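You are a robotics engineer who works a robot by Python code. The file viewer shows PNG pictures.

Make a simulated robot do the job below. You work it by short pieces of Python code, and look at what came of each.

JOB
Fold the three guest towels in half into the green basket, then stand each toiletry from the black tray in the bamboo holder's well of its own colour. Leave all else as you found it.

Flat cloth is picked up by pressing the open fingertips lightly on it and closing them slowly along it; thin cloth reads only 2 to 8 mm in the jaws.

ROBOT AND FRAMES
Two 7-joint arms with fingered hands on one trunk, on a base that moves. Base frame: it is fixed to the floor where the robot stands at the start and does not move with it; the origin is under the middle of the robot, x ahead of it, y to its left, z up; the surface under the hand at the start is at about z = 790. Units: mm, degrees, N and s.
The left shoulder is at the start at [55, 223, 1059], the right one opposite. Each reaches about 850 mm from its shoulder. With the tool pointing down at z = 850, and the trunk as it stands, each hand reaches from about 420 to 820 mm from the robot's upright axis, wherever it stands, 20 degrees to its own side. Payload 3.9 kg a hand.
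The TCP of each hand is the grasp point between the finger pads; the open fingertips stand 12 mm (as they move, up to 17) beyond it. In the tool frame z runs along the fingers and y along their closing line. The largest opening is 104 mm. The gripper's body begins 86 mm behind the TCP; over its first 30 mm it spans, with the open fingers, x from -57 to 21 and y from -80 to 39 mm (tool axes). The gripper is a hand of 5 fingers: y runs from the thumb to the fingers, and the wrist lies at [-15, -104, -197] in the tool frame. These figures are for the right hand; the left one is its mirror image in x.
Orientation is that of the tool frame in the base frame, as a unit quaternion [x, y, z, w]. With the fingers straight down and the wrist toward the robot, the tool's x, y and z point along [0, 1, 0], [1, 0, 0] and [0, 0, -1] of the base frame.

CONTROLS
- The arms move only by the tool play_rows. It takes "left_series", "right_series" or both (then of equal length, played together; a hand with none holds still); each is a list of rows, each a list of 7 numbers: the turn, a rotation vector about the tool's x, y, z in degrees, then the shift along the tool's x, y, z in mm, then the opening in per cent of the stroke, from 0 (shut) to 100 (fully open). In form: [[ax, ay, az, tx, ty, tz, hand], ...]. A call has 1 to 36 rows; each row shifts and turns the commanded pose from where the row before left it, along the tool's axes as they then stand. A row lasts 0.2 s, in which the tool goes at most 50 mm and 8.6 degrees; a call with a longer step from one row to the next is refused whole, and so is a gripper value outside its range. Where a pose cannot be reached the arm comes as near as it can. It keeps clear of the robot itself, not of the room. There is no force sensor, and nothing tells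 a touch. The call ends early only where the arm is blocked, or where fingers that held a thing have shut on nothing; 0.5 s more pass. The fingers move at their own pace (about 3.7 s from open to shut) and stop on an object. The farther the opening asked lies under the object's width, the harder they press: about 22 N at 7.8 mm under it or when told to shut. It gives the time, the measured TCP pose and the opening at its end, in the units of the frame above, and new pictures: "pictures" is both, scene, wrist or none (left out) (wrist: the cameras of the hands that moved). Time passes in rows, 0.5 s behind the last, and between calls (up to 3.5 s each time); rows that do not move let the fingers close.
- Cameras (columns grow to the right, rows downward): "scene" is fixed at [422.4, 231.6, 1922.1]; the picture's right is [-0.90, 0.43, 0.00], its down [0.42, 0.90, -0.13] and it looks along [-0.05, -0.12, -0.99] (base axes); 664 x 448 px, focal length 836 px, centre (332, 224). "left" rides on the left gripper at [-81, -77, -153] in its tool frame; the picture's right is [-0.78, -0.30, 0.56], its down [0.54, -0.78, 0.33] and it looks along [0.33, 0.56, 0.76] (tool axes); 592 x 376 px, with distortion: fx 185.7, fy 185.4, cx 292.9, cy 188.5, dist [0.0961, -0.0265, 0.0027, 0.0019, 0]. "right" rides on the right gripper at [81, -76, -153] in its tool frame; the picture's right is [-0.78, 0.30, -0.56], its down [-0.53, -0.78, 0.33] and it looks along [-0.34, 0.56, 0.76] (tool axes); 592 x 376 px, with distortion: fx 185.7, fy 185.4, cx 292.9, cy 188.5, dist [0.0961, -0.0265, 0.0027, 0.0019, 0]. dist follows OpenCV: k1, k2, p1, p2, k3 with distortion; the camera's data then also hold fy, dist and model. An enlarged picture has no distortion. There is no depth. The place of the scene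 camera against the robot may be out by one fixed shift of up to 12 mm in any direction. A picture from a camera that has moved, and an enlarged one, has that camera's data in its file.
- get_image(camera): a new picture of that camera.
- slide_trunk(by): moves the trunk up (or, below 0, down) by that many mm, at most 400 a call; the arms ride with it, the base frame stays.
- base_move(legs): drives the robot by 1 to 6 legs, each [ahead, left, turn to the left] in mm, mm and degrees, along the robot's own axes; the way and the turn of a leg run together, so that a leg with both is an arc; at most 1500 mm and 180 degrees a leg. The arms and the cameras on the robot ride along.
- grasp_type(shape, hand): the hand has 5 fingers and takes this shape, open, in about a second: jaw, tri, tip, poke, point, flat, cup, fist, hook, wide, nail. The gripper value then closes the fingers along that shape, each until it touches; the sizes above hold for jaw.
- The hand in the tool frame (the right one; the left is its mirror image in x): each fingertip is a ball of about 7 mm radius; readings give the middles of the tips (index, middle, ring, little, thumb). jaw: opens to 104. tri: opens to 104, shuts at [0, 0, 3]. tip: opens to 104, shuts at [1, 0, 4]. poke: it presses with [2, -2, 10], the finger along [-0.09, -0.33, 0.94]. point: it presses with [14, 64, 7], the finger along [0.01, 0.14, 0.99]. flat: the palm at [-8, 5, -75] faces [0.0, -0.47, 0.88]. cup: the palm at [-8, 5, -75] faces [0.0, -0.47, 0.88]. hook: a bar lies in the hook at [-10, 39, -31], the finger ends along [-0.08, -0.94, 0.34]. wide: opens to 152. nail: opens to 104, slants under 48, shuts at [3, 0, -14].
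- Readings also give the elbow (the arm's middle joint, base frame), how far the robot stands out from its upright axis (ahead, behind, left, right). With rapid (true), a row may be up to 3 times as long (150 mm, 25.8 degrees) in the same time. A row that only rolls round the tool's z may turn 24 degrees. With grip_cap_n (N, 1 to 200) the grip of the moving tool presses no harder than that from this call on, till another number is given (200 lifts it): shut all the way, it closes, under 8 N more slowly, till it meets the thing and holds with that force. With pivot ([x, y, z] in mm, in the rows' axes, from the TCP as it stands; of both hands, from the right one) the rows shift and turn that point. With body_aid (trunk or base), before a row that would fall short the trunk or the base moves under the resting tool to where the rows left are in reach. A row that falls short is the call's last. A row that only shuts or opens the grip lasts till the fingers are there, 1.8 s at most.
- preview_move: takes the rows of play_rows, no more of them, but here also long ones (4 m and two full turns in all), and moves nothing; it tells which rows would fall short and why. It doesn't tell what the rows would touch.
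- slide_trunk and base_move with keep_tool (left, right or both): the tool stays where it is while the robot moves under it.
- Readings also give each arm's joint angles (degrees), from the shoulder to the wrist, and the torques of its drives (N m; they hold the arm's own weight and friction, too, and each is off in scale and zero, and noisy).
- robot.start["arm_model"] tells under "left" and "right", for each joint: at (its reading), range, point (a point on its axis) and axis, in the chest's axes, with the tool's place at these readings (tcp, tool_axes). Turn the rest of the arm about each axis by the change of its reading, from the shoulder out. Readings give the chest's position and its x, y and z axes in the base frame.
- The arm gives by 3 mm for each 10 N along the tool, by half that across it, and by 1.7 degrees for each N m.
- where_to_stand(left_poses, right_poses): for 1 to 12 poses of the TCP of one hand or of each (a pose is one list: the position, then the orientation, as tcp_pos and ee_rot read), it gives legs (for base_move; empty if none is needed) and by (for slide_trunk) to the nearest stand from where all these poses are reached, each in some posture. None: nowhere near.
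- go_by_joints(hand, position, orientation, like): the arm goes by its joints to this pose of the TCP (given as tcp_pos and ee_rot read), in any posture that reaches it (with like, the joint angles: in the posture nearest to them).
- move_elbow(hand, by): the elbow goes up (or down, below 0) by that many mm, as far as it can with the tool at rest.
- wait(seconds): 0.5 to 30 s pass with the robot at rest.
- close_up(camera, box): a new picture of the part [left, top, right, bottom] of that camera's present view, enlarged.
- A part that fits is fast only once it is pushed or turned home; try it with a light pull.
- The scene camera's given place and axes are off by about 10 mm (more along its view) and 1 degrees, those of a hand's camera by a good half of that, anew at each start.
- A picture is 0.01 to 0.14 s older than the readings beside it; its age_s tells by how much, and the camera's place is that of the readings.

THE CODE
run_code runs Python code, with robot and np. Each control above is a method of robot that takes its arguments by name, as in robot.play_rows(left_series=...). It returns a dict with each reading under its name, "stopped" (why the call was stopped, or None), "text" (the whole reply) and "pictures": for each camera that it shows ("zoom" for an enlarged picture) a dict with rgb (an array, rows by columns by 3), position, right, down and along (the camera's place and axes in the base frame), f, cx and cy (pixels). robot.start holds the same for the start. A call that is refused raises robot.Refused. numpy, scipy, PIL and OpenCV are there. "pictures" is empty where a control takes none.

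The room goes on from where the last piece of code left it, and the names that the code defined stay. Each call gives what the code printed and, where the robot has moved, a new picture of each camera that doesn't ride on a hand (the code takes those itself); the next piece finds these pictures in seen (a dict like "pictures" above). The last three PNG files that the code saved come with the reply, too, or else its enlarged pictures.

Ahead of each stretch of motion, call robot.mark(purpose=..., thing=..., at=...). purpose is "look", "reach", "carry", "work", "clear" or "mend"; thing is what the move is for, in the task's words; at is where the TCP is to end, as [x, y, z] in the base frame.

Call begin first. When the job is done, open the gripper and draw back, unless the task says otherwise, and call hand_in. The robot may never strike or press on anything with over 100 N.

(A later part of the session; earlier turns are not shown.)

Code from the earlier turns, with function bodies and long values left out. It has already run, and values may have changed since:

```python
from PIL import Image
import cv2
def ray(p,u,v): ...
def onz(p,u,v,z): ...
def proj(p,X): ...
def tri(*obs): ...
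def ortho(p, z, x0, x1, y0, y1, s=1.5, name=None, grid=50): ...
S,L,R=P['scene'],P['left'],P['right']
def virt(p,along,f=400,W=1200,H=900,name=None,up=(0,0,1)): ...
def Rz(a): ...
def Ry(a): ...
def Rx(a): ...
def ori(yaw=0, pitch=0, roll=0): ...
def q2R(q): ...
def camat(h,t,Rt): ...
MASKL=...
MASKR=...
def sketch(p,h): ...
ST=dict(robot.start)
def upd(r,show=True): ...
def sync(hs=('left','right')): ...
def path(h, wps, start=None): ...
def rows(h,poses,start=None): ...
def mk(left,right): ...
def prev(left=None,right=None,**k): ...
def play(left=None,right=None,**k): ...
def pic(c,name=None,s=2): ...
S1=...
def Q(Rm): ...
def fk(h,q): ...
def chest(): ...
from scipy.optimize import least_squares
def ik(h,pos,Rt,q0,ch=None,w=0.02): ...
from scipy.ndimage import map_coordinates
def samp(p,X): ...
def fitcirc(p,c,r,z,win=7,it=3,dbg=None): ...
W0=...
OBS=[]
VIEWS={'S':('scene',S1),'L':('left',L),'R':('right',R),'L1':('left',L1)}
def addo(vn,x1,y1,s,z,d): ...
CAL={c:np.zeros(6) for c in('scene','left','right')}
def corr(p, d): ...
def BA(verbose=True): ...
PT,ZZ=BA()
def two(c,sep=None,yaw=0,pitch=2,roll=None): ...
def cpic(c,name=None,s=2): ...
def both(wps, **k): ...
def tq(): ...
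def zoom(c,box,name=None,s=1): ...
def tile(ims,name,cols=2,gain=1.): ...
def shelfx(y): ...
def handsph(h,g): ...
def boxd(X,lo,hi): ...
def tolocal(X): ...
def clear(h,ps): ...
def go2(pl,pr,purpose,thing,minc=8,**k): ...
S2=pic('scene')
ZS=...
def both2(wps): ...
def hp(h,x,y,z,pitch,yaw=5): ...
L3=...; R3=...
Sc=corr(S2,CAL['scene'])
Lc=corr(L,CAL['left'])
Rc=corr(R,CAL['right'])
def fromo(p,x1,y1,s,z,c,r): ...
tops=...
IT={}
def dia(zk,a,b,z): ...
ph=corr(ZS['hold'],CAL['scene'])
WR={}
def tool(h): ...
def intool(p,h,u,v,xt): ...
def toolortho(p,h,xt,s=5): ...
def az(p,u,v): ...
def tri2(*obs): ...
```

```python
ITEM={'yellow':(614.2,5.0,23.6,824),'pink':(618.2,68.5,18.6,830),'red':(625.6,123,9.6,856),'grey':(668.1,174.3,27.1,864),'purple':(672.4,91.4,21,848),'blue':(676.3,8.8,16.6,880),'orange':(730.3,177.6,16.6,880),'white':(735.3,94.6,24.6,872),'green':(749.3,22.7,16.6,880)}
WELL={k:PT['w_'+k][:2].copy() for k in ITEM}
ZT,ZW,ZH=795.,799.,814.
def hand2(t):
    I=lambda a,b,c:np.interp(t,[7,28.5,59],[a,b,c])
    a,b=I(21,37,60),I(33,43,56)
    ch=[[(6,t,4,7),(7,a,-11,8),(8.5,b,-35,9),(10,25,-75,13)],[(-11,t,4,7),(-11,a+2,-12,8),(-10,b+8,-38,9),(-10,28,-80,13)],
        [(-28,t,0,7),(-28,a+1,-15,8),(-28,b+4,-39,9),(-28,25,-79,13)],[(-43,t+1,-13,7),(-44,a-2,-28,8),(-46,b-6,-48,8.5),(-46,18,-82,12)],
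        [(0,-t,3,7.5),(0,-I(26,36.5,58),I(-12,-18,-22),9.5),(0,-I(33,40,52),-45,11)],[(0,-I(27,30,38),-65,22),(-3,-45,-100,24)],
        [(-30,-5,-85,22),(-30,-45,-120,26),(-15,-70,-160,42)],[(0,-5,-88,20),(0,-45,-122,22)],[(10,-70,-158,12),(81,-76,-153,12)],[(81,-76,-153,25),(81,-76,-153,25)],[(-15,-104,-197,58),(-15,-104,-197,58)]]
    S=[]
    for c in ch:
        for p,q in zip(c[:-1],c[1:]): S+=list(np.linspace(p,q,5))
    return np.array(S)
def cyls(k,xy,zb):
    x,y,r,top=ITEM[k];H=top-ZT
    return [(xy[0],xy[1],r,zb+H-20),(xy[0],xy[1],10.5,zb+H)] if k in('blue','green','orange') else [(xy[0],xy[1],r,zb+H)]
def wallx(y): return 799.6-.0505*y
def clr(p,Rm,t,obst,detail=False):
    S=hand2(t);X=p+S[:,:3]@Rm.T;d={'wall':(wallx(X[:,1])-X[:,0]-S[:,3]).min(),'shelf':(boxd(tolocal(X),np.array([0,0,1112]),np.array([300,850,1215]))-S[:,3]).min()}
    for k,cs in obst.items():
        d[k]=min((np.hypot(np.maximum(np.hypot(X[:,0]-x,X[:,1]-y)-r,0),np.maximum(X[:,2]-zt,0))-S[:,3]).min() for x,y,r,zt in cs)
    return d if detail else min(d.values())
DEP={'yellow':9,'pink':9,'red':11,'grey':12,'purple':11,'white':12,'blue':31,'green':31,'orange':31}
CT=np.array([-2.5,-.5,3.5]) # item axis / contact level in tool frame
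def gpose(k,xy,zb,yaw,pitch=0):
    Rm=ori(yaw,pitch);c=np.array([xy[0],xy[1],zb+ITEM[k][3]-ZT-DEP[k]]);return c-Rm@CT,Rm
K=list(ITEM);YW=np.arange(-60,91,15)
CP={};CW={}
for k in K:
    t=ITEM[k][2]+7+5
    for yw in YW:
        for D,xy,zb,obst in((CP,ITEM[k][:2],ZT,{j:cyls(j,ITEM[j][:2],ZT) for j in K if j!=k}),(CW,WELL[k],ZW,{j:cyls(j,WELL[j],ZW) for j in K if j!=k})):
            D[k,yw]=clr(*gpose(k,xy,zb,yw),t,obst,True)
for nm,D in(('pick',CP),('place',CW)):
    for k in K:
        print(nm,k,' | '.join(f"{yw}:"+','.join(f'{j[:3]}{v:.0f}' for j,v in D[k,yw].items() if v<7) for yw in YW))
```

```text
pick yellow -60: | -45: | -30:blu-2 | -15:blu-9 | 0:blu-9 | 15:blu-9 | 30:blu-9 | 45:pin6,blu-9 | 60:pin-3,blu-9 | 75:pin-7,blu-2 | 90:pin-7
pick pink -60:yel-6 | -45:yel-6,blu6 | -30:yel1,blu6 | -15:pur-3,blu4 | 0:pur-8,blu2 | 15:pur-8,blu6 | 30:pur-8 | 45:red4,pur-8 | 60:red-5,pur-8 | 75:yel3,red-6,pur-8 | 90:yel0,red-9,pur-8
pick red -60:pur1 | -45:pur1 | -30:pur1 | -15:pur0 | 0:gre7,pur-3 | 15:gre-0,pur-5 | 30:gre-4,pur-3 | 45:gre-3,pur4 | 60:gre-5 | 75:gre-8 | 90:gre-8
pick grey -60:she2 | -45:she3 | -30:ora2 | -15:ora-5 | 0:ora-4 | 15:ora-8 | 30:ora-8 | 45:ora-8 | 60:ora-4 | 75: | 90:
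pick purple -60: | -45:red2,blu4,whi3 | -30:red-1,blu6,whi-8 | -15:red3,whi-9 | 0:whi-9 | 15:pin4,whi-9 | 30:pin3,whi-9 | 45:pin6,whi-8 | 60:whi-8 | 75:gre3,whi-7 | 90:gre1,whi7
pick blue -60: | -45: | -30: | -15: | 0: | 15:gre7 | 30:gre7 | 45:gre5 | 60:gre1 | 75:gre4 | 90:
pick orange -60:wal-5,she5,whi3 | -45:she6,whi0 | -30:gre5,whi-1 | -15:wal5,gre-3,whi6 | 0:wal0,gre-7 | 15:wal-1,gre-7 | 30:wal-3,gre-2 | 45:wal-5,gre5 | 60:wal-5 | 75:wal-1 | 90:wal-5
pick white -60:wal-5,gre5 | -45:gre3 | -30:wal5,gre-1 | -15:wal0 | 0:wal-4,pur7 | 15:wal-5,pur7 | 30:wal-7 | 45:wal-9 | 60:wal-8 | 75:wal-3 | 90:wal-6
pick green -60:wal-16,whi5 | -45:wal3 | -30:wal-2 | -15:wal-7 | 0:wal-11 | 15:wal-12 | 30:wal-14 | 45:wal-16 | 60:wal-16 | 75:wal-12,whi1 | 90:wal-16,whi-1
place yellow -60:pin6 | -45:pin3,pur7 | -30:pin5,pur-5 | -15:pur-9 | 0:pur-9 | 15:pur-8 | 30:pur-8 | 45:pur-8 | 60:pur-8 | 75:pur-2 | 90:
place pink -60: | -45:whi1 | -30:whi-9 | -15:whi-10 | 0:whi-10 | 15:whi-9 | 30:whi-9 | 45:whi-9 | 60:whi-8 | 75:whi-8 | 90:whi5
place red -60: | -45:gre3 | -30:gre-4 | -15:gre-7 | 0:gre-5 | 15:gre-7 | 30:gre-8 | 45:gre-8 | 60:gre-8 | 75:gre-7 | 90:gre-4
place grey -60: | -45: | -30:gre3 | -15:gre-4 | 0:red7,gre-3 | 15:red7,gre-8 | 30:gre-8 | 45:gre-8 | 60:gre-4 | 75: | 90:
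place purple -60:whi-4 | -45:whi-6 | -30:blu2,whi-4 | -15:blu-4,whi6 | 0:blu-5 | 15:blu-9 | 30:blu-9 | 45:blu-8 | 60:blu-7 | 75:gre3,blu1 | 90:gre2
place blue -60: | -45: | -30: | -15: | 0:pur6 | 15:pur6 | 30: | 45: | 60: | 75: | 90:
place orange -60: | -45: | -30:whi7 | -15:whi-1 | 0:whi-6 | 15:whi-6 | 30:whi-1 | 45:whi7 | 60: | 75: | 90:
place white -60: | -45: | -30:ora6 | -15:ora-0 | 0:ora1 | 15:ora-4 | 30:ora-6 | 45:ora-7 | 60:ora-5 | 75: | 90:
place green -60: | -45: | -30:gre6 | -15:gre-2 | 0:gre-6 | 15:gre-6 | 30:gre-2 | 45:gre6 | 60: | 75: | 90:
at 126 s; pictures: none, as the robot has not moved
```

```python
print(ST['chest axes'],ST['chest position'])
def obs_for(k,done):
    return {j:(cyls(j,WELL[j],ZW) if j in done else cyls(j,ITEM[j][:2],ZT)) for j in K if j!=k}
done=['yellow','pink','purple','red','blue']
for k,dn in(('white',[]),('green',['white']),('orange',['white','green']),('grey',['white','green','orange'])):
    for pt in(0,6,12):
        print(k,pt,' | '.join(f"{yw}:"+','.join(f'{j[:3]}{v:.0f}' for j,v in clr(*gpose(k,ITEM[k][:2],ZT,yw,pt),ITEM[k][2]+7+4,obs_for(k,done+dn),True).items() if v<12) for yw in range(-55,1,5)))
PL={'yellow':(-50,-15),'pink':(-48,-15),'purple':(-60,-15),'red':(-30,-10),'blue':(-30,-30),'white':(-40,-20),'green':(-46,-20),'orange':(-28,-45),'grey':(-10,-45)}
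rp=[]
for k in('white','green','orange'):
    p,Rm=gpose(k,ITEM[k][:2],ZT,PL[k][0]);rp.append([*map(float,p),*Q(Rm)])
for k in('red','pink','yellow','grey','white'):
    p,Rm=gpose(k,WELL[k],ZW,PL[k][1]);rp.append([*map(float,p),*Q(Rm)])
print(robot.where_to_stand(right_poses=rp)['text'])
for nm,ch in [('1064',(np.array([-3,300,1064.]),Rz(3)@Ry(9))),('960',(np.array([25,300,960.]),Rz(3)@Ry(14)))]:
    print(nm)
    for k in PL:
        for xy,zb,yw in((ITEM[k][:2],ZT,PL[k][0]),(WELL[k],ZW,PL[k][1])):
            q,e,el=ik('right',*gpose(k,xy,zb,yw),np.array([92,43,-93,105,-132,63,-104.]),ch);print(' ',k,yw,q.round(0),round(e,1),el.round(0))
```

```text
[[0.9982, 0.0605, -0.0036], [-0.0605, 0.9982, 0.0001], [0.0036, 0.0001, 1.0]] [-52.8, 423.9, 1261.2]
white 0 -55:wal4,gre4 | -50:gre3 | -45:wal11,gre4 | -40:wal9,gre2 | -35:wal7,gre0 | -30:wal5,gre-0 | -25:wal4,gre1 | -20:wal3,gre4 | -15:wal1,gre8 | -10:wal-1 | -5:wal-3 | 0:wal-4
white 6 -55:gre7 | -50:gre6 | -45:gre6 | -40:gre5 | -35:wal10,gre3 | -30:wal9,gre2 | -25:wal8,gre3 | -20:wal7,gre5 | -15:wal5,gre8 | -10:wal4,gre12 | -5:wal2 | 0:wal1
white 12 -55:gre11 | -50:gre10 | -45:gre10 | -40:gre8 | -35:gre6 | -30:gre4 | -25:gre5 | -20:wal12,gre6 | -15:wal10,gre8 | -10:wal9,gre12 | -5:wal7 | 0:wal6
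green 0 -55:wal-6 | -50:wal3 | -45:wal3 | -40:wal1 | -35:wal-1 | -30:wal-2 | -25:wal-3 | -20:wal-4 | -15:wal-6 | -10:wal-8 | -5:wal-9 | 0:wal-11
green 6 -55:wal2 | -50:wal8 | -45:wal6 | -40:wal4 | -35:wal3 | -30:wal2 | -25:wal1 | -20:wal0 | -15:wal-2 | -10:wal-4 | -5:wal-5 | 0:wal-6
green 12 -55:wal10 | -50:wal11 | -45:wal9 | -40:wal8 | -35:wal6 | -30:wal5 | -25:wal5 | -20:wal4 | -15:wal3 | -10:wal1 | -5:wal0 | 0:wal-1
orange 0 -55:wal5,she5 | -50:she5 | -45:she6 | -40:she8,gre11 | -35:wal11,she11,gre8 | -30:wal9,gre5 | -25:wal8,gre2 | -20:wal7,gre-0 | -15:wal5,gre-2 | -10:wal3,gre-4 | -5:wal2,gre-6 | 0:wal1,gre-7
orange 6 -55: | -50: | -45: | -40:gre9 | -35:gre6 | -30:gre3 | -25:wal12,gre-0 | -20:wal11,gre-3 | -15:wal9,gre-5 | -10:wal8,gre-7 | -5:wal6,gre-7 | 0:wal5,gre-8
orange 12 -55: | -50: | -45: | -40:gre9 | -35:gre5 | -30:gre2 | -25:gre-1 | -20:gre-4 | -15:gre-7 | -10:gre-9 | -5:wal11,gre-10 | 0:wal10,gre-10
grey 0 -55:she2 | -50:she2 | -45:she3 | -40:she5 | -35:she8 | -30:she12 | -25: | -20: | -15: | -10: | -5: | 0:
grey 6 -55: | -50: | -45: | -40: | -35: | -30: | -25: | -20: | -15: | -10: | -5: | 0:
grey 12 -55: | -50: | -45: | -40: | -35: | -30: | -25: | -20: | -15: | -10: | -5: | 0:
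legs: [[0.0, -75.0, 0.0], [0.0, 0.0, 60.0]]
by: 0.0
1064
  yellow -50 [  97.   43.  -95.   85. -127.   88.  -83.] 0.0 [ 309. -119. 1049.]
  yellow -15 [  90.   63.  -90.  144. -134.   94.  -82.] 5.2 [ 223. -197. 1032.]
  pink -48 [  98.   36.  -96.   83. -126.   90.  -80.] 0.0 [ 333.  -82. 1053.]
  pink -15 [  93.   84.  -93.  143. -134.   79.  -97.] 0.0 [ 118. -242. 1051.]
  purple -60 [  99.   21.  -95.   57. -124.   93.  -80.] 0.0 [ 365.   -2. 1057.]
  purple -15 [  99.   60.  -94.  133. -130.   89.  -87.] 0.0 [ 242. -186. 1058.]
  red -30 [ 100.   33.  -94.   85. -126.   84.  -92.] 0.0 [ 339.  -71. 1063.]
  red -10 [ 105.   45.  -98.  143. -125.   98.  -69.] 0.0 [ 303. -125. 1081.]
  blue -30 [  99.   40.  -92.   72. -124.   73. -110.] 0.0 [ 319. -104. 1059.]
  blue -30 [ 103.   50.  -96.  118. -125.   94.  -79.] 0.0 [ 286. -146. 1072.]
  white -40 [ 100.   15.  -91.   40. -124.   77. -108.] 0.0 [ 371.   28. 1062.]
  white -20 [ 100.   74.  -90.  132. -126.   85.  -98.] 0.0 [ 173. -225. 1060.]
  green -46 [  98.   15.  -90.   27. -123.   72. -113.] 0.1 [ 371.   29. 1054.]
  green -20 [ 103.   38.  -96.  117. -125.   93.  -79.] 0.0 [ 324.  -96. 1076.]
  orange -28 [  99.   10.  -91.   42. -123.   73. -111.] 0.0 [ 374.   58. 1056.]
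  orange -45 [ 103.   58.  -96.  115. -125.   96.  -76.] 0.0 [ 252. -177. 1069.]
  grey -10 [  99.   27.  -92.   74. -122.   71. -114.] 0.0 [ 353.  -38. 1060.]
  grey -45 [ 114.   31. -106.  122. -109.  103.  -43.] 0.0 [ 337.  -58. 1128.]
960
  yellow -50 [ 114.   47.  -93.   92. -120.   98.  -86.] 0.0 [ 321. -134.  992.]
  yellow -15 [ 110.   62.  -75.  144. -105.  106.  -86.] 16.1 [ 257. -193.  975.]
  pink -48 [ 116.   38.  -95.   90. -117.   99.  -82.] 0.0 [ 347.  -96. 1004.]
  pink -15 [ 104.   85.  -68.  144. -106.   94. -106.] 7.6 [ 140. -243.  958.]
  purple -60 [ 116.   24.  -96.   66. -116.  102.  -81.] 0.0 [ 380.  -21. 1013.]
  purple -15 [ 120.   61.  -87.  136. -109.   98.  -90.] 0.0 [ 259. -188. 1002.]
  red -30 [ 116.   35.  -91.   90. -117.   94.  -95.] 0.0 [ 355.  -81. 1009.]
  red -10 [131.  45. -90. 144. -98.  99. -70.] 0.1 [ 305. -126. 1062.]
  blue -30 [ 114.   43.  -88.   78. -119.   85. -114.] 0.0 [ 334. -118.  994.]
  blue -30 [ 124.   50.  -93.  120. -110.  101.  -82.] 0.0 [ 298. -150. 1026.]
  white -40 [ 114.   19.  -89.   50. -121.   88. -109.] 0.0 [ 388.    4. 1008.]
  white -20 [ 119.   74.  -80.  132. -108.   98. -103.] 0.0 [ 196. -225.  982.]
  green -46 [ 113.   22.  -89.   42. -122.   85. -112.] 0.0 [ 386.  -10. 1001.]
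  green -20 [ 123.   39.  -92.  119. -108.   99.  -81.] 0.0 [ 336.  -99. 1039.]
  orange -28 [ 113.   14.  -88.   52. -120.   85. -112.] 0.0 [ 395.   34. 1003.]
  orange -45 [ 125.   59.  -95.  118. -111.  105.  -80.] 0.0 [ 263. -182. 1015.]
  grey -10 [ 113.   29.  -87.   79. -116.   82. -117.] 0.0 [ 372.  -49. 1001.]
  grey -45 [ 137.   31. -104.  124.  -90.  105.  -47.] 0.0 [ 326.  -62. 1107.]
at 126 s; pictures: scene
```

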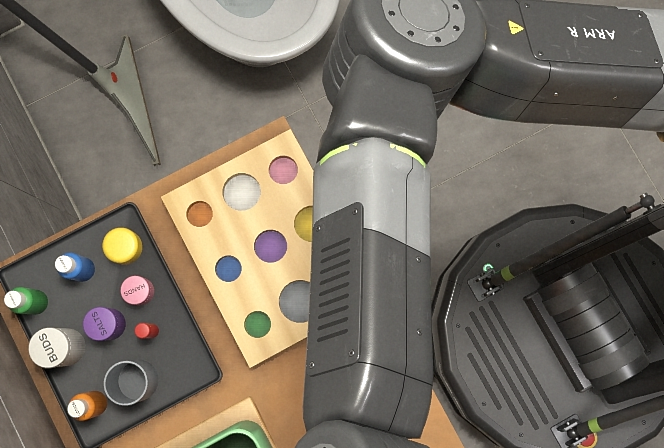

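```python
def sketch2(p,h):
    im=np.full((376,592,3),255,np.uint8);cv2.fillPoly(im,[MASKL if h=='left' else MASKR],(180,180,180))
    th=np.linspace(0,6.283,40)
    col=dict(yellow=(220,200,0),pink=(255,120,180),red=(255,0,0),grey=(90,90,90),purple=(150,0,200),blue=(0,0,255),orange=(255,130,0),white=(0,200,200),green=(0,160,0))
    for k,(x,y,r,top) in ITEM.items():
        for c,zz in((WELL[k],ZH),(WELL[k],top+4),((x,y),ZT),((x,y),top)):
            X=np.c_[c[0]+r*np.cos(th),c[1]+r*np.sin(th),np.full(40,zz)];Xc=X-p['position'];al=Xc@p['along']
            ok=(al>0)&(np.hypot(Xc@p['right'],Xc@p['down'])/np.maximum(al,1e-6)<1.9)
            for u in proj(p,X)[ok]: cv2.circle(im,(int(u[0]),int(u[1])),0,col[k],-1)
    return im
cands=[((420,400,870),ori(0,0,-35)),((440,400,870),ori(-15,0,-30)),((440,400,880),ori(-30,0,-25)),((450,400,860),ori(-30,-5,-35))]
for t,Rt in cands: print(camat('left',t,Rt)['position'].round(0),ik('left',np.array(t),Rt,np.array([90,30,-67,110,45,-85,67.]),(np.array([-25,300,1160.]),Rz(3)@Ry(4.5))))
tile([sketch2(camat('left',t,Rt),'left') for t,Rt in cands]+[sketch2(camat('right',*gpose('yellow',ITEM['yellow'][:2],ZT+70,-50)),'right'),sketch2(camat('right',*gpose('yellow',WELL['yellow'],ZH+5,0)),'right')],'c.png')
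```

```text
[ 344.  421. 1042.] (array([ 53.56839113,  52.77617491, -68.921406  , 121.83370915,
        38.87724476, -47.6095636 ,  82.52582129]), np.float64(0.014155815156164755), array([ 153.8453482 ,  781.73674121, 1024.09457971]))
[ 368.  426. 1043.] (array([ 60.52389325,  49.91912577, -70.84071308, 111.69765114,
        60.98678112, -44.75208209,  52.97469516]), np.float64(0.014641816077237304), array([ 179.28283989,  771.97161231, 1037.74377832]))
[ 370.  430. 1053.] (array([ 60.36811154,  46.20849769, -64.73441191, 106.2421384 ,
        75.29539714, -52.45624267,  27.05737335]), np.float64(0.020618190253063152), array([ 192.72046311,  758.13739966, 1030.7900904 ]))
[ 409.  452. 1037.] (array([ 51.52227781,  39.11596544, -52.17815775,  93.5956895 ,
        86.09655594, -60.7645397 ,  13.03785422]), np.float64(0.023022350499405715), array([192.70011345, 728.59772075, 987.12612935]))
at 126 s; pictures: c.png
```

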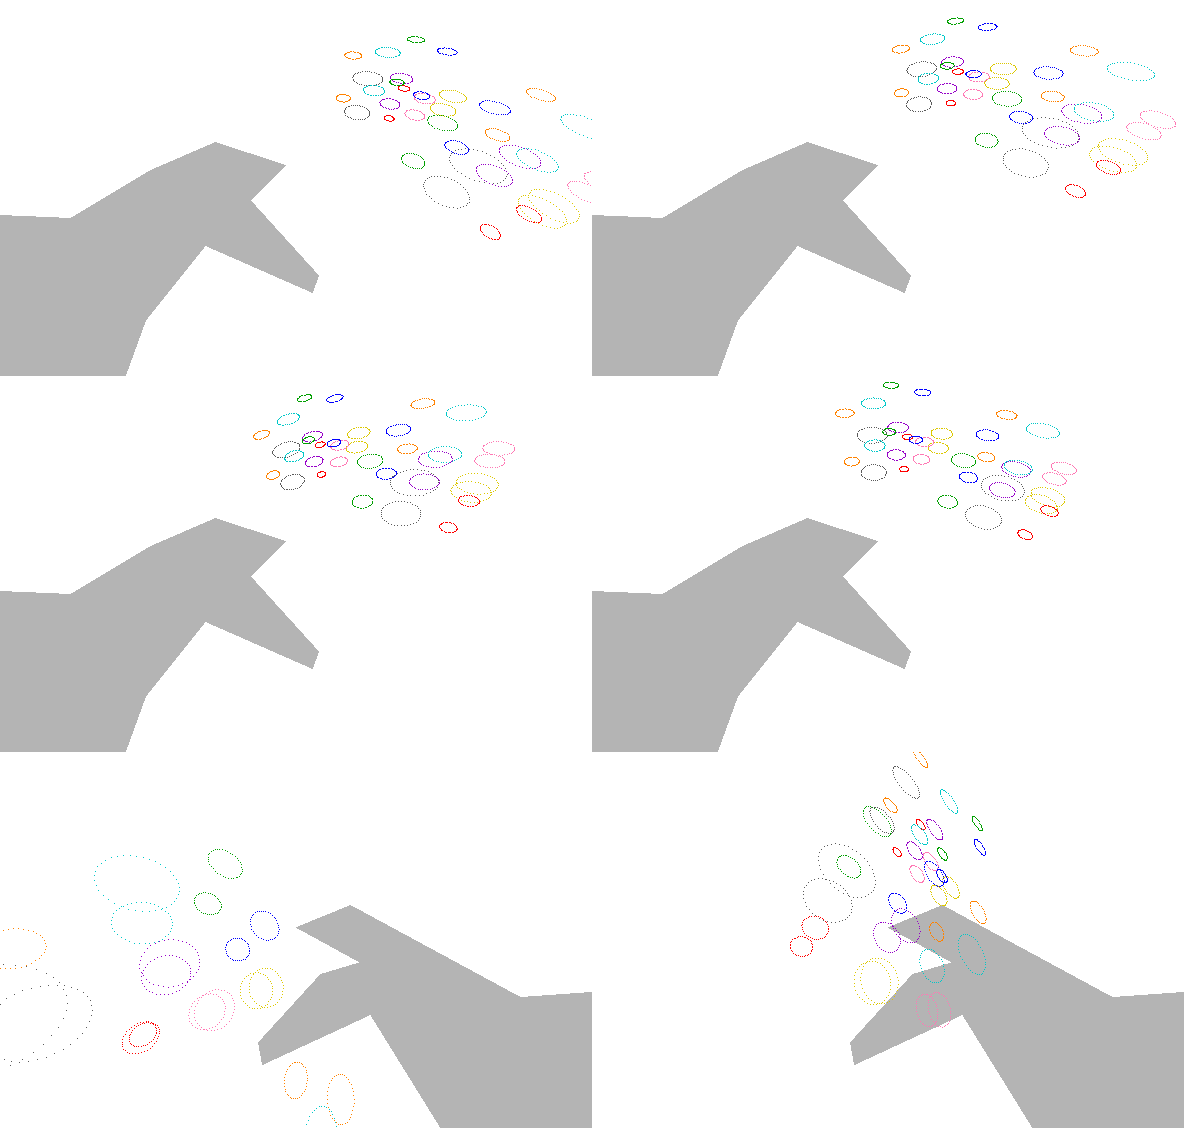

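```python
robot.mark(purpose='reach',thing='yellow toiletry',at=[614,5,815])
r=robot.base_move(legs=[[0,-127,0]]);upd(r);sync()
pl=path('left',[((425,415,1285),ori(-3,12,-12),40,6),((405,405,1130),ori(-10,6,-18),40,5),((435,400,975),ori(-20,0,-28),40,6)])
pr=path('right',[((590,130,1290),ori(-8,14,5),45,5),((575,40,1150),ori(-28,6,2),52,6),((585,15,1030),ori(-45,0,0),56,6)])
if go2(pl,pr,'reach','yellow toiletry',15):
    r=robot.slide_trunk(by=-100);upd(r);sync();print(ST['chest axes'])
    L4=cpic('left','left.png');R4=cpic('right','right.png')
```

```text
t 127.6 stopped None
left [591.5, 423.1, 1305.9] err [   6.5 -128.9    0.9] [0. 0. 0.] gap 42.1 J [94.8, 24.6, -59.9, 84.3, 49.7, -83.3, 52.0] elb [274.0, 662.0, 1297.0]
right [600.6, 238.1, 1306.3] err [   6.6 -127.9    1.3] [ 0.1 -0.1 -0.1] gap 40.2 J [107.1, 30.5, -79.3, 85.6, -118.7, 73.2, -120.4] elb [292.0, -54.0, 1351.0]
base [-18.4, 303.6, 3.4] trunk [-375.0, 16.0] chest [-45.0, 298.6, 1261.2]
{'left': {'shelf': (19, 12), 'gfront': (27, 11)}, 'right': {}}
t 132.2 stopped None
left [436.8, 399.8, 973.8] err [ 1.8 -0.2 -1.2] [-0.  -0.   0.1] gap 42.2 J [52.1, 44.7, -61.9, 106.0, 66.5, -51.2, 38.9] elb [164.0, 753.0, 1117.0]
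right [587.0, 14.5, 1029.6] err [ 2.  -0.5 -0.4] [-0.3  0.   0.3] gap 57.1 J [87.4, 43.5, -91.7, 83.9, -129.0, 86.3, -88.9] elb [269.0, -117.0, 1248.0]
base [-18.4, 303.8, 3.4] trunk [-375.0, 16.0] chest [-45.5, 298.8, 1260.5]
t 134.1 stopped None
left [436.2, 400.4, 874.8] err [   1.2    0.4 -100.2] [ 0.1 -0.1  0.2] gap 42.2 J [43.0, 40.3, -46.2, 109.4, 61.4, -61.1, 35.5] elb [158.0, 736.0, 970.0]
right [586.2, 14.2, 930.6] err [  1.2  -0.8 -99.4] [-0.1 -0.  -0.2] gap 57.1 J [88.1, 45.4, -88.2, 87.8, -130.5, 89.4, -88.2] elb [276.0, -125.0, 1139.0]
base [-18.4, 303.8, 3.4] trunk [-275.0, 116.0] chest [-32.4, 299.5, 1160.2]
[[0.9968, 0.0604, -0.0514], [-0.0605, 0.9982, 0.0003], [0.0513, 0.0028, 0.9987]]
at 134 s; pictures: scene, left.png, right.png
```

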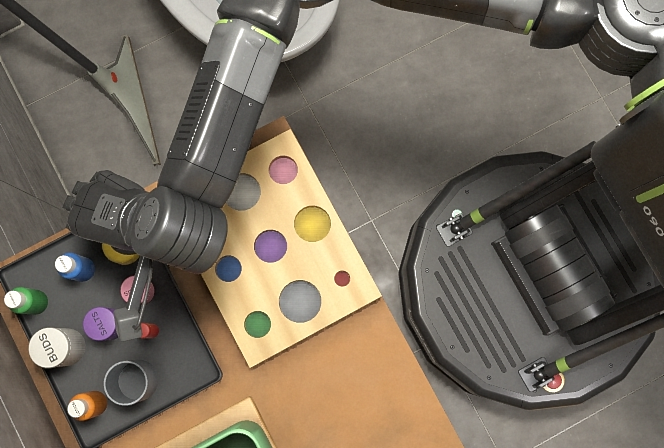

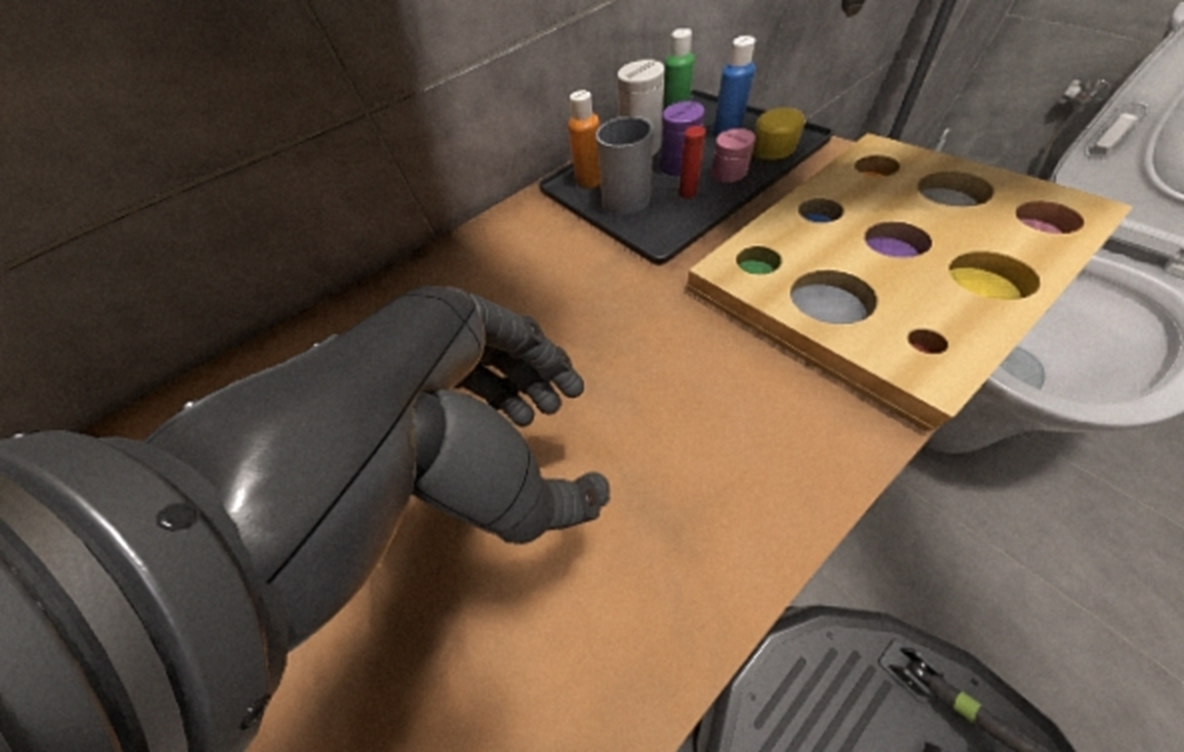

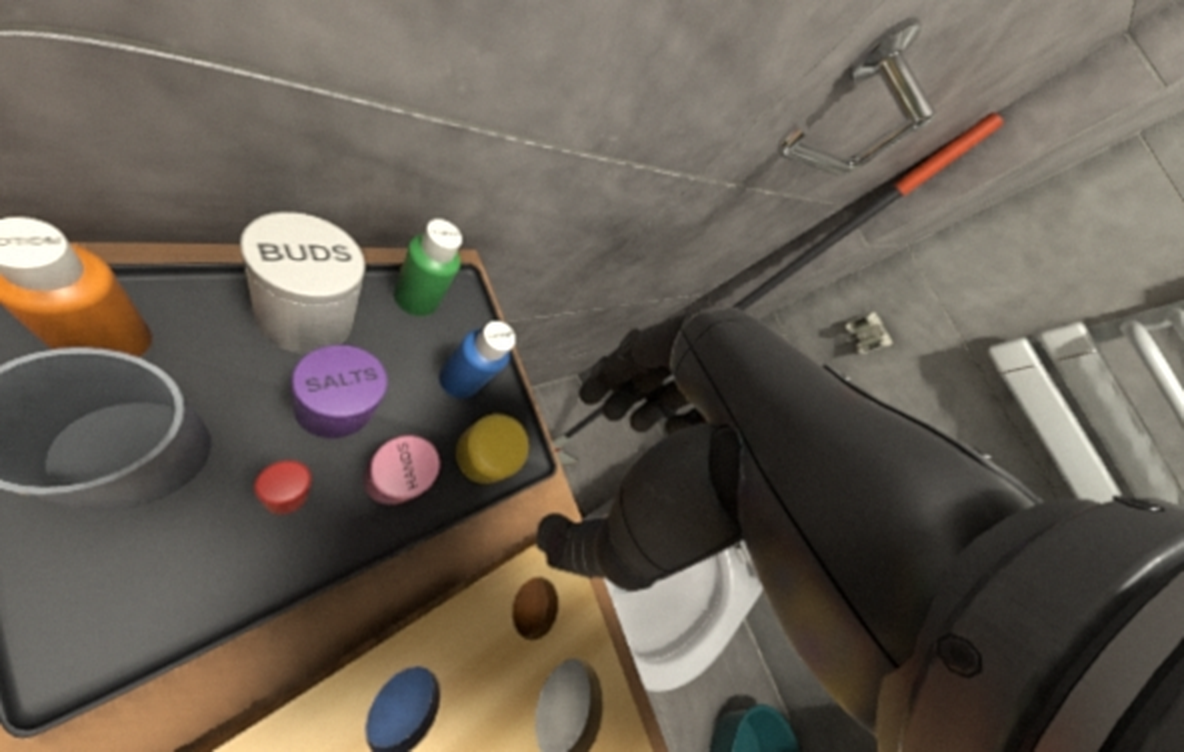

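```python
def zoomat(c,X,half,raw=False):
    p=pic(c);u=proj(corr(p,CAL[c]),X)
    lo=u.min(0)-half;hi=u.max(0)+half;H,W=p['rgb'].shape[:2]
    box=[int(max(0,lo[0])),int(max(0,lo[1])),int(min(W,hi[0])),int(min(H,hi[1]))]
    zz=robot.close_up(camera=c,box=box)['pictures']['zoom']
    if raw: return zz
    q=corr(zz,CAL[c]);q['raw']=zz;q['cam']=c;return q
def fittop(p,c,r,z,win=3.):
    # strongest edge near a circle in plane z
    c=np.array(c,float);th=np.linspace(0,2*np.pi,90,endpoint=False);U=np.stack([np.cos(th),np.sin(th)],1)
    for w in(win,2.,1.2):
        rs=r+np.arange(-w,w+.01,.1)
        XY=c+U[:,None,:]*rs[None,:,None];I=samp(p,np.concatenate([XY,np.full((*XY.shape[:2],1),z)],-1))
        G=np.linalg.norm(I[:,6:]-I[:,:-6],axis=2);ok=~np.isnan(G).any(1);G=np.nan_to_num(G);j=G.argmax(1);ok&=(G.max(1)>12)&(j>0)&(j<G.shape[1]-1)
        pts=(c+U*rs[j+3][:,None])[ok]
        if len(pts)<30: return None
        s=least_squares(lambda x:np.linalg.norm(pts-x[:2],axis=1)-x[2],[*c,r],loss='cauchy',f_scale=.25);c,r=s.x[:2],s.x[2]
    return c,r,float(np.median(np.abs(s.fun))),int((np.abs(s.fun)<.5).sum())
VIEWS['L4']=('left',L4['raw']);VIEWS['R4']=('right',R4['raw'])
OBS=[o for o in OBS if o[0] not in('L4','R4')]
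ZL=zoomat('left',[[*WELL[k],814] for k in K],25)
for k in K:
    f=fittop(ZL,WELL[k],WR[k],814,4);print('L4',k,f and ((f[0]-WELL[k]).round(1),round(f[1]-WR[k],1),round(f[2],2),f[3]))
    if f and f[3]>60: OBS.append(('L4','w_'+k,proj(L4,[*f[0],814])[0]))
for k in('blue','orange','white'):
    f=fittop(zoomat('right',[[*WELL[k],814]],40),WELL[k],WR[k],814,4);print('R4',k,f and ((f[0]-WELL[k]).round(1),round(f[1]-WR[k],1),round(f[2],2),f[3]))
    if f and f[3]>60: OBS.append(('R4','w_'+k,proj(R4,[*f[0],814])[0]))
TR={'white':24.3,'blue':10.4,'green':10.4,'orange':10.4,'grey':27,'purple':20.3,'pink':18,'red':9}
TOPOBS=[]
for k,r in TR.items():
    x,y,_,zt=ITEM[k]
    for vn,pc,pz in(('S',corr(S1,CAL['scene']),corr(ZS['t1' if k in('blue','green','pink') else 't2'],CAL['scene'])),('L',Lc,Lc),('R',Rc,Rc),('L4',L4,zoomat('left',[[x,y,zt]],30)),('R4',R4,zoomat('right',[[x,y,zt]],60))):
        f=fittop(pz,(x,y),r,zt,4 if vn in('L4','R4') else 2.5);print(k,vn,f and ((f[0]-(x,y)).round(1),round(f[1],1),round(f[2],2),f[3]))
        if f and f[3]>60: TOPOBS.append((vn,'i_'+k,proj(pc,[*f[0],zt])[0]))
```

```text
L4 yellow (array([ 0.6, -0.1]), np.float64(-0.1), 0.1, 88)
L4 pink (array([ 0.8, -0.1]), np.float64(-0.0), 0.1, 87)
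L4 red (array([ 0.5, -0.1]), np.float64(-0.0), 0.09, 90)
L4 grey (array([ 0.3, -0.2]), np.float64(-0.0), 0.1, 90)
L4 purple (array([ 0.5, -0.1]), np.float64(0.0), 0.1, 90)
L4 blue (array([ 0.3, -0.2]), np.float64(0.0), 0.11, 88)
L4 orange (array([ 0.6, -0.2]), np.float64(-0.0), 0.11, 86)
L4 white (array([ 0.6, -0.2]), np.float64(-0.1), 0.11, 84)
L4 green (array([ 0.1, -0.3]), np.float64(-0.0), 0.1, 89)
R4 blue (array([-2.3, -1.2]), np.float64(0.1), 0.08, 73)
R4 orange (array([-2.3, -1.3]), np.float64(0.1), 0.09, 90)
R4 white (array([-2.5, -1.2]), np.float64(0.0), 0.1, 66)
white S (array([-0.2,  0.1]), np.float64(24.4), 0.09, 88)
white L (array([ 0.5, -0.6]), np.float64(24.7), 0.22, 50)
white R (array([-0.9, -0.5]), np.float64(24.6), 0.28, 43)
white L4 (array([-1.3,  0.4]), np.float64(25.1), 0.33, 57)
white R4 (array([-2.7, -1.8]), np.float64(24.4), 0.07, 89)
blue S (array([-0. , -0.3]), np.float64(10.5), 0.0, 87)
blue L (array([ 0.2, -0.1]), np.float64(10.6), 0.27, 51)
blue R (array([-1.6, -0.5]), np.float64(10.9), 0.22, 44)
blue L4 (array([-2.8,  2.4]), np.float64(11.1), 0.28, 65)
blue R4 (array([-2.5, -1.5]), np.float64(10.5), 0.09, 88)
green S (array([ 0.4, -0.4]), np.float64(10.5), 0.01, 88)
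green L (array([ 0.1, -0.4]), np.float64(10.4), 0.3, 42)
green R (array([-1.2, -0.7]), np.float64(10.9), 0.33, 32)
green L4 (array([-2.6,  2.1]), np.float64(11.0), 0.32, 65)
green R4 (array([-2.5, -1.7]), np.float64(10.5), 0.08, 88)
orange S (array([0.3, 0.1]), np.float64(10.5), 0.01, 90)
orange L (array([ 0.5, -0.4]), np.float64(10.6), 0.28, 35)
orange R None
orange L4 (array([-2.8,  1.2]), np.float64(10.8), 0.23, 77)
orange R4 (array([-2.5, -2.4]), np.float64(10.4), 0.01, 90)
grey S (array([-0.1,  0.1]), np.float64(27.1), 0.01, 90)
grey L (array([-0.2,  0.8]), np.float64(25.9), 0.28, 43)
grey R (array([ 0.3, -0.4]), np.float64(27.4), 0.22, 41)
grey L4 (array([ 0.8, -0.1]), np.float64(25.9), 0.18, 64)
grey R4 (array([-1. , -2.1]), np.float64(26.0), 0.16, 63)
purple S (array([0., 0.]), np.float64(20.7), 0.11, 68)
purple L (array([ 0.8, -1.3]), np.float64(20.5), 0.2, 46)
purple R (array([0.5, 0. ]), np.float64(20.9), 0.27, 28)
purple L4 (array([ 0.8, -1.2]), np.float64(21.3), 0.26, 61)
purple R4 (array([-2.3, -1.9]), np.float64(20.8), 0.09, 74)
pink S (array([-0.1,  0.1]), np.float64(18.4), 0.0, 88)
pink L (array([ 0.7, -0.5]), np.float64(18.4), 0.26, 64)
pink R (array([-0.2, -0.5]), np.float64(18.8), 0.32, 56)
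pink L4 (array([-0.7,  0.5]), np.float64(18.7), 0.28, 74)
pink R4 (array([-2.2, -1.8]), np.float64(18.4), 0.02, 87)
red S (array([0.2, 0. ]), np.float64(8.9), 0.2, 78)
red L (array([ 0.3, -0.8]), np.float64(9.2), 0.31, 56)
red R (array([-0.5, -0.6]), np.float64(9.6), 0.29, 55)
red L4 (array([-0.8,  0. ]), np.float64(9.3), 0.18, 68)
red R4 (array([-1.8, -1.7]), np.float64(9.0), 0.14, 75)
at 134 s; pictures: 198_zoom.png, 200_zoom.png, 202_zoom.png
```

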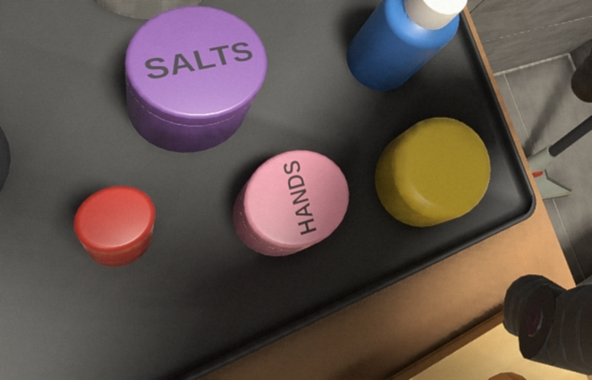

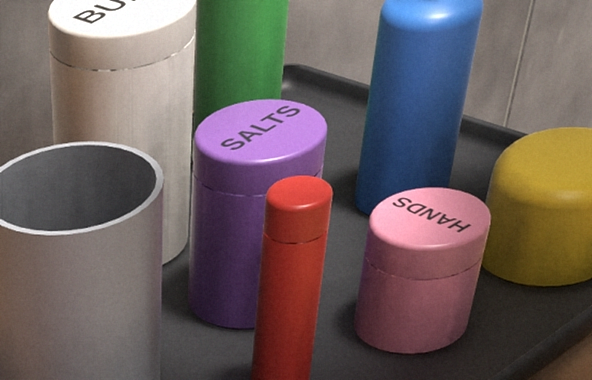

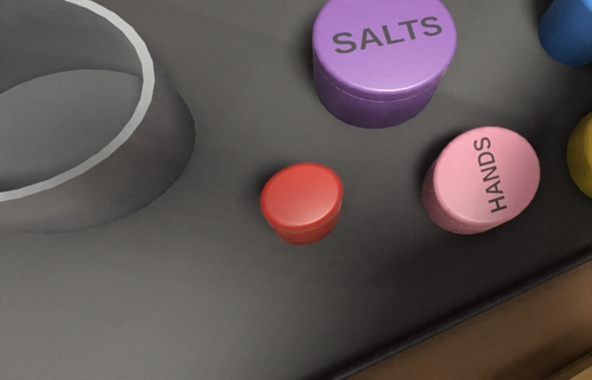

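```python
OBS=[o for o in OBS if not o[1].startswith('i_')]+[o for o in TOPOBS if not(o[1]=='i_grey' and o[0] in('L4','R4'))]
BASEV={'L':1,'R':1,'L1':1,'L2':2,'R2':2}
from scipy.sparse import lil_matrix
def BA(verbose=True):
    names=sorted({o[1] for o in OBS});vns=sorted({o[0] for o in OBS});cams=['scene','left','right']
    grp=lambda n:0 if n.startswith('w_') else 2 if n.startswith('i_') else 1
    G=np.array([grp(n) for n in names]);X0=[];Z0=[]
    for n in names:
        o=[o for o in OBS if o[1]==n][0];z0=[814,795,0][grp(n)] or ITEM[n[2:]][3];X0.append(onz(corr(VIEWS[o[0]][1],CAL[VIEWS[o[0]][0]]),*o[2],z0)[:2])
        if grp(n)==2: Z0.append(z0)
    nb=max(BASEV.values());nv=len(vns);ni=len(Z0)
    by={vn:(np.array([names.index(o[1]) for o in OBS if o[0]==vn]),np.array([o[2] for o in OBS if o[0]==vn])) for vn in vns}
    def un(x):
        C=x[:18].reshape(3,6);Z=x[18:20];i=20;B=x[i:i+3*nb].reshape(-1,3);i+=3*nb;E=x[i:i+6*nv].reshape(-1,6);i+=6*nv;Zi=x[i:i+ni];XY=x[i+ni:].reshape(-1,2)
        zz=np.r_[Z,0][G];zz[G==2]=Zi
        return C,Z,B,E,np.c_[XY,zz]
    def f(x):
        C,Z,B,E,X=un(x);res=[]
        for j,vn in enumerate(vns):
            c,p=VIEWS[vn];q=corr(corr(p,C[cams.index(c)]),E[j]);idx,uv=by[vn];Xi=X[idx]
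            if vn in BASEV:
                b=B[BASEV[vn]-1];Xi=(Xi-p['position'])@Rz(b[2]).T+p['position']+[b[0],b[1],0]
            sg=np.array([.1,.4,.2])[G[idx]][:,None]
            res.append(((proj(q,Xi)-uv)/sg).ravel())
        pr=C/np.array([[.6]*3+[8]*3,[.4]*3+[3.5]*3,[.4]*3+[3.5]*3])
        return np.concatenate(res+[pr.ravel(),(B/[1.5,1.5,.1]).ravel(),(E/([.06]*3+[.4]*3)).ravel(),[(Z[1]-795)/1.0]])
    x0=np.r_[np.concatenate([CAL[c] for c in cams]),814,795,np.zeros(3*nb+6*nv),Z0,np.array(X0).ravel()]
    s=least_squares(f,x0,loss='soft_l1',f_scale=2,max_nfev=30);C,Z,B,E,X=un(s.x)
    sd=np.sqrt(np.diag(np.linalg.inv(s.jac.T@s.jac)))
    for i,c in enumerate(cams): CAL[c]=C[i]
    if verbose:
        print('rms',np.sqrt(np.mean(s.fun**2)).round(2),'Z',Z.round(1),'sd',sd[18:20].round(1),'xy sd',sd[-2:].round(1));print(C.round(2));print(sd[:18].reshape(3,6).round(2));print('B',B.round(2).tolist(),'E',{v:E[j].round(2).tolist() for j,v in enumerate(vns) if np.abs(E[j,3:]).max()>.4})
    return dict(zip(names,X)),Z
PT,ZZ=BA()
for k in K: print(k,PT['w_'+k].round(1),PT.get('i_'+k,np.zeros(3)).round(1),ITEM[k])
```

```text
code51:30: RuntimeWarning: invalid value encountered in sqrt
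  sd=np.sqrt(np.diag(np.linalg.inv(s.jac.T@s.jac)))
rms 0.4 Z [814.1 795. ] sd [1.  0.9] xy sd [1.1 1. ]
[[ -0.02   0.65  -0.07  -1.66 -11.4    9.27]
 [ -0.5    0.29   0.02   6.67   3.93  -2.37]
 [  0.33  -0.    -0.03   3.7   -1.6    3.49]]
[[0.22 0.25 0.12 4.83 4.15 2.14]
 [0.08 0.08 0.08 1.07 1.29 1.02]
 [0.11 0.1  0.09 1.11 1.22 0.96]]
B [[0.83, -0.2, 0.01], [0.41, 0.16, 0.04]] E {}
yellow [370.1  84.  814.1] [0. 0. 0.] (614.2, 5.0, 23.6, 824)
pink [374.6   1.6 814.1] [615.   67.1 829.4] (618.2, 68.5, 18.6, 830)
red [365.4 166.6 814.1] [622.6 121.2 855.4] (625.6, 123, 9.6, 856)
grey [428.3 170.1 814.1] [696.4 166.2 727.9] (668.1, 174.3, 27.1, 864)
purple [432.8  87.5 814.1] [668.7  89.8 848.2] (672.4, 91.4, 21, 848)
blue [495.5  91.1 814.1] [672.9   7.  878.2] (676.3, 8.8, 16.6, 880)
orange [500.1   8.5 814.1] [727.2 175.4 878.2] (730.3, 177.6, 16.6, 880)
white [437.4   5.1 814.1] [731.5  92.8 870.8] (735.3, 94.6, 24.6, 872)
green [491.1 173.6 814.1] [746.1  20.7 878.2] (749.3, 22.7, 16.6, 880)
at 134 s; pictures: none, as the robot has not moved
```

```python
OBS=[o for o in OBS if o[1]!='i_grey']
for k in K:
    WELL[k]=PT['w_'+k][:2].copy()
    if 'i_'+k in PT and k!='grey': ITEM[k]=(*PT['i_'+k][:2].round(1),ITEM[k][2],round(PT['i_'+k][2],1))
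ITEM['grey']=(664.8,172.4,27.1,863);ITEM['yellow']=(611,3.4,23.6,824)
L4=corr(L4['raw'],CAL['left']);R4=corr(R4['raw'],CAL['right'])
def plane(p,a,b):
    o,d1=ray(p,*a);_,d2=ray(p,*b);n=np.cross(d1,d2);return n/np.linalg.norm(n),o
n1,o1=plane(R4,(200/2,62/2),(700/2,180/2));n2,o2=plane(L4,(10/2,268/2),(600/2,6/2))
for y in(20,100,180,360):
    A=np.array([[n1[0],n1[2]],[n2[0],n2[2]]]);b=np.array([n1@o1-n1[1]*y,n2@o2-n2[1]*y]);print('wall',y,np.linalg.solve(A,b).round(1))
print('table back',onz(R4,476/2,250/2,791).round(1),onz(R4,200/2,244/2,791).round(1))
def basis(a):
    a=a/np.linalg.norm(a);e1=np.cross(a,[0,1,0]);e1/=np.linalg.norm(e1);return a,e1,np.cross(a,e1)
def silpts(p,c,a,r,H,fb=1.,ft=1.,parts='bst'):
    # outline points of a cylinder (bottom centre c, axis a) with small fillets; returns 3D points, 3D normals, tags
    a,e1,e2=basis(np.array(a,float));o=p['position']-c;oh=o-a*(o@a);D=np.linalg.norm(oh);u=oh/D;v=np.cross(a,u)
    ph=np.arccos(min(r/D,.999));X=[];N=[];T=[]
    def edge(t,h,f,sg):
        d=u*np.cos(t)+v*np.sin(t);cc=c+a*h+d*(r-f);w=p['position']-cc;wr,wa=w@d,w@a
        n=np.array([wa,-wr]);n/=np.linalg.norm(n)
        if n[0]<0:n=-n
        nn=d*n[0]+a*n[1];return cc+nn*f,nn
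    if 'b' in parts:
        for t in np.linspace(-ph*.97,ph*.97,41): x,n=edge(t,fb,fb,-1);X.append(x);N.append(n);T.append('b')
    if 's' in parts:
        for sg in(-1,1):
            d=u*np.cos(ph)+v*sg*np.sin(ph)
            for h in np.linspace(fb+1,H-ft-1,16): X.append(c+a*h+d*r);N.append(d);T.append('s')
    if 't' in parts:
        for t in np.linspace(ph*1.03,2*np.pi-ph*1.03,41): x,n=edge(t,H-ft,ft,1);X.append(x);N.append(n);T.append('t')
    return np.array(X),np.array(N),np.array(T)
def hidden(p,X,sph):
    if sph is None or not len(sph): return np.zeros(len(X),bool)
    o=p['position'];d=X-o;Ln=np.linalg.norm(d,axis=1);d=d/Ln[:,None];w=sph[:,:3]-o;t=d@w.T
    dist=np.sqrt(np.maximum((w**2).sum(1)[None]-t**2,0))
    return ((dist<sph[:,3][None]+1.)&(t>np.linalg.norm(w,axis=1).min()*0+35)&(t<Ln[:,None]+6)&(np.linalg.norm(w,axis=1)>sph[:,3]+30)[None]).any(1)
def occl(p,skip=()):
    S=[]
    t,Rm=tool('right');tp=np.array(ST['right_fingertips']);Hs=hand2((tp[0,1]-tp[4,1])/2)
    Hs=Hs[:(75 if p.get('cam')=='right' else None)+0 if p.get('cam')=='right' else None]
    S+=list(np.c_[t+Hs[:,:3]@Rm.T,Hs[:,3]])
    for j in K:
        if j in skip: continue
        x,y=WELL[j] if j in DONE else ITEM[j][:2];r=ITEM[j][2];top=ITEM[j][3]+(4 if j in DONE else 0)
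        for zz in np.arange(800,top-r*.3,6): S.append([x,y,zz,r if not(j in('blue','green','orange') and zz>top-20) else 11])
    return np.array(S)
def edges(p,X,N,w,sph):
    uv=proj(p,X);n=proj(p,X+N*.2)-uv;sc=np.linalg.norm(n,axis=1)/.2;n/=np.linalg.norm(n,axis=1)[:,None]
    tn=np.gradient(uv,axis=0);tn/=np.linalg.norm(tn,axis=1)[:,None]+1e-9;n2=np.c_[tn[:,1],-tn[:,0]];n2*=np.sign((n2*n).sum(1))[:,None]
    good=(n2*n).sum(1)>.5;n=np.where(good[:,None],n2,n);s=np.median(sc)
    ss=np.linspace(-w*s,w*s,61);Pp=uv[:,None]+n[:,None]*ss[None,:,None];im=cv2.GaussianBlur(p['rgb'].astype(np.float32),(0,0),.8)
    f=lambda Pp:np.stack([map_coordinates(im[...,k],[Pp[...,1],Pp[...,0]],order=1,cval=np.nan) for k in range(3)],-1)
    G=np.linalg.norm(f(Pp+n[:,None]*1.)-f(Pp-n[:,None]*1.),axis=2);ok=~np.isnan(G).any(1);G=np.nan_to_num(G)
    j=(G*np.exp(-.5*(ss/(w*s))**2)).argmax(1);ok&=(G[np.arange(len(j)),j]>8)&(j>0)&(j<60)&~hidden(p,X,sph)
    return uv+n*ss[j][:,None],n,ok,s
def fitcyl(views,k,c,a,free,parts='bst',w0=3,fb=None,ft=None,zsd=1.,asd=1.5):
    r=ITEM[k][2];H=ITEM[k][3]-ZT-(22 if k in('blue','green','orange') else 0);fb=FIL[k][0] if fb is None else fb;ft=FIL[k][1] if ft is None else ft
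    c0=np.array(c,float);a0,e1,e2=basis(np.array(a,float));x=np.zeros(6)
    sd=np.array([10,10,zsd if 'z' in free else 1e-3,asd if 'a' in free else 1e-3,asd if 'a' in free else 1e-3,.5 if 'r' in free else 1e-3])
    mod=lambda x:(c0+x[:3],a0+np.radians(x[3])*e1+np.radians(x[4])*e2,r+x[5])
    sp=[occl(p,(k,)) for p in views]
    for w in(w0,max(1.5,w0*.6),1.2,.8):
        E=[edges(p,*silpts(p,*mod(x),H,fb,ft,parts)[:2],w,s) for p,s in zip(views,sp)]
        def f(x):
            o=[(((proj(p,silpts(p,*mod(x),H,fb,ft,parts)[0])-e[0])*e[1]).sum(1)/e[3]/.3)[e[2]] for p,e in zip(views,E)]
            return np.concatenate(o+[x/sd])
        s=least_squares(f,x,loss='cauchy',x_scale=sd);x=s.x
    c,a,rr=mod(x);ims=[]
    for p,e in zip(views,E):
        im=p['rgb'].copy()
        for u,ok in zip(proj(p,silpts(p,c,a,rr,H,fb,ft,parts)[0]),e[2]): cv2.circle(im,(int(round(u[0])),int(round(u[1]))),1,(0,255,255) if ok else (255,0,255),-1)
        ims.append(im)
    return dict(c=c,a=a/np.linalg.norm(a),r=rr,n=[int(e[2].sum()) for e in E],inl=float((np.abs(s.fun[:-6])<1.5).mean()),ims=ims)
FIL={k:(1.,1.) for k in K};FIL['yellow']=(3,4);FIL['grey']=(1,.2)
for k in('blue','green','orange'):FIL[k]=(1.5,4)
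DONE=[]
def around(c,k,xy,zb,pad=5):
    r=ITEM[k][2]+pad;H=ITEM[k][3]-ZT
    return zoomat(c,[[xy[0]+i*r,xy[1]+j*r,zz] for i in(-1,1) for j in(-1,1) for zz in(zb-3,zb+H)],2)
ims=[]
for k in('yellow','pink','grey'):
    V=[around(c,k,ITEM[k][:2],ZT) for c in('left','right')]
    F=fitcyl(V,k,[*ITEM[k][:2],ZT],[0,0,1],'zr',zsd=2);print(k,ITEM[k],F['c'].round(1),round(F['r'],1),F['n'],F['inl']);ims+=F['ims']
tile(ims,'z1.png')
```

```text
wall 20 [795.9 913. ]
wall 100 [791.9 913. ]
wall 180 [787.9 913. ]
wall 360 [778.9 913. ]
table back [797.6 -47.9 791. ] [788.  133.2 791. ]
yellow (611, 3.4, 23.6, 824) [609.8   4.5 796.3] 23.4 [71, 114] 0.9621621621621622
pink (np.float64(615.0), np.float64(67.1), 18.6, np.float64(829.4)) [614.8  66.8 795.1] 18.4 [113, 114] 0.9911894273127754
grey (664.8, 172.4, 27.1, 863) [664.5 172.3 794.9] 27.0 [111, 102] 0.9436619718309859
at 134 s; pictures: z1.png
```

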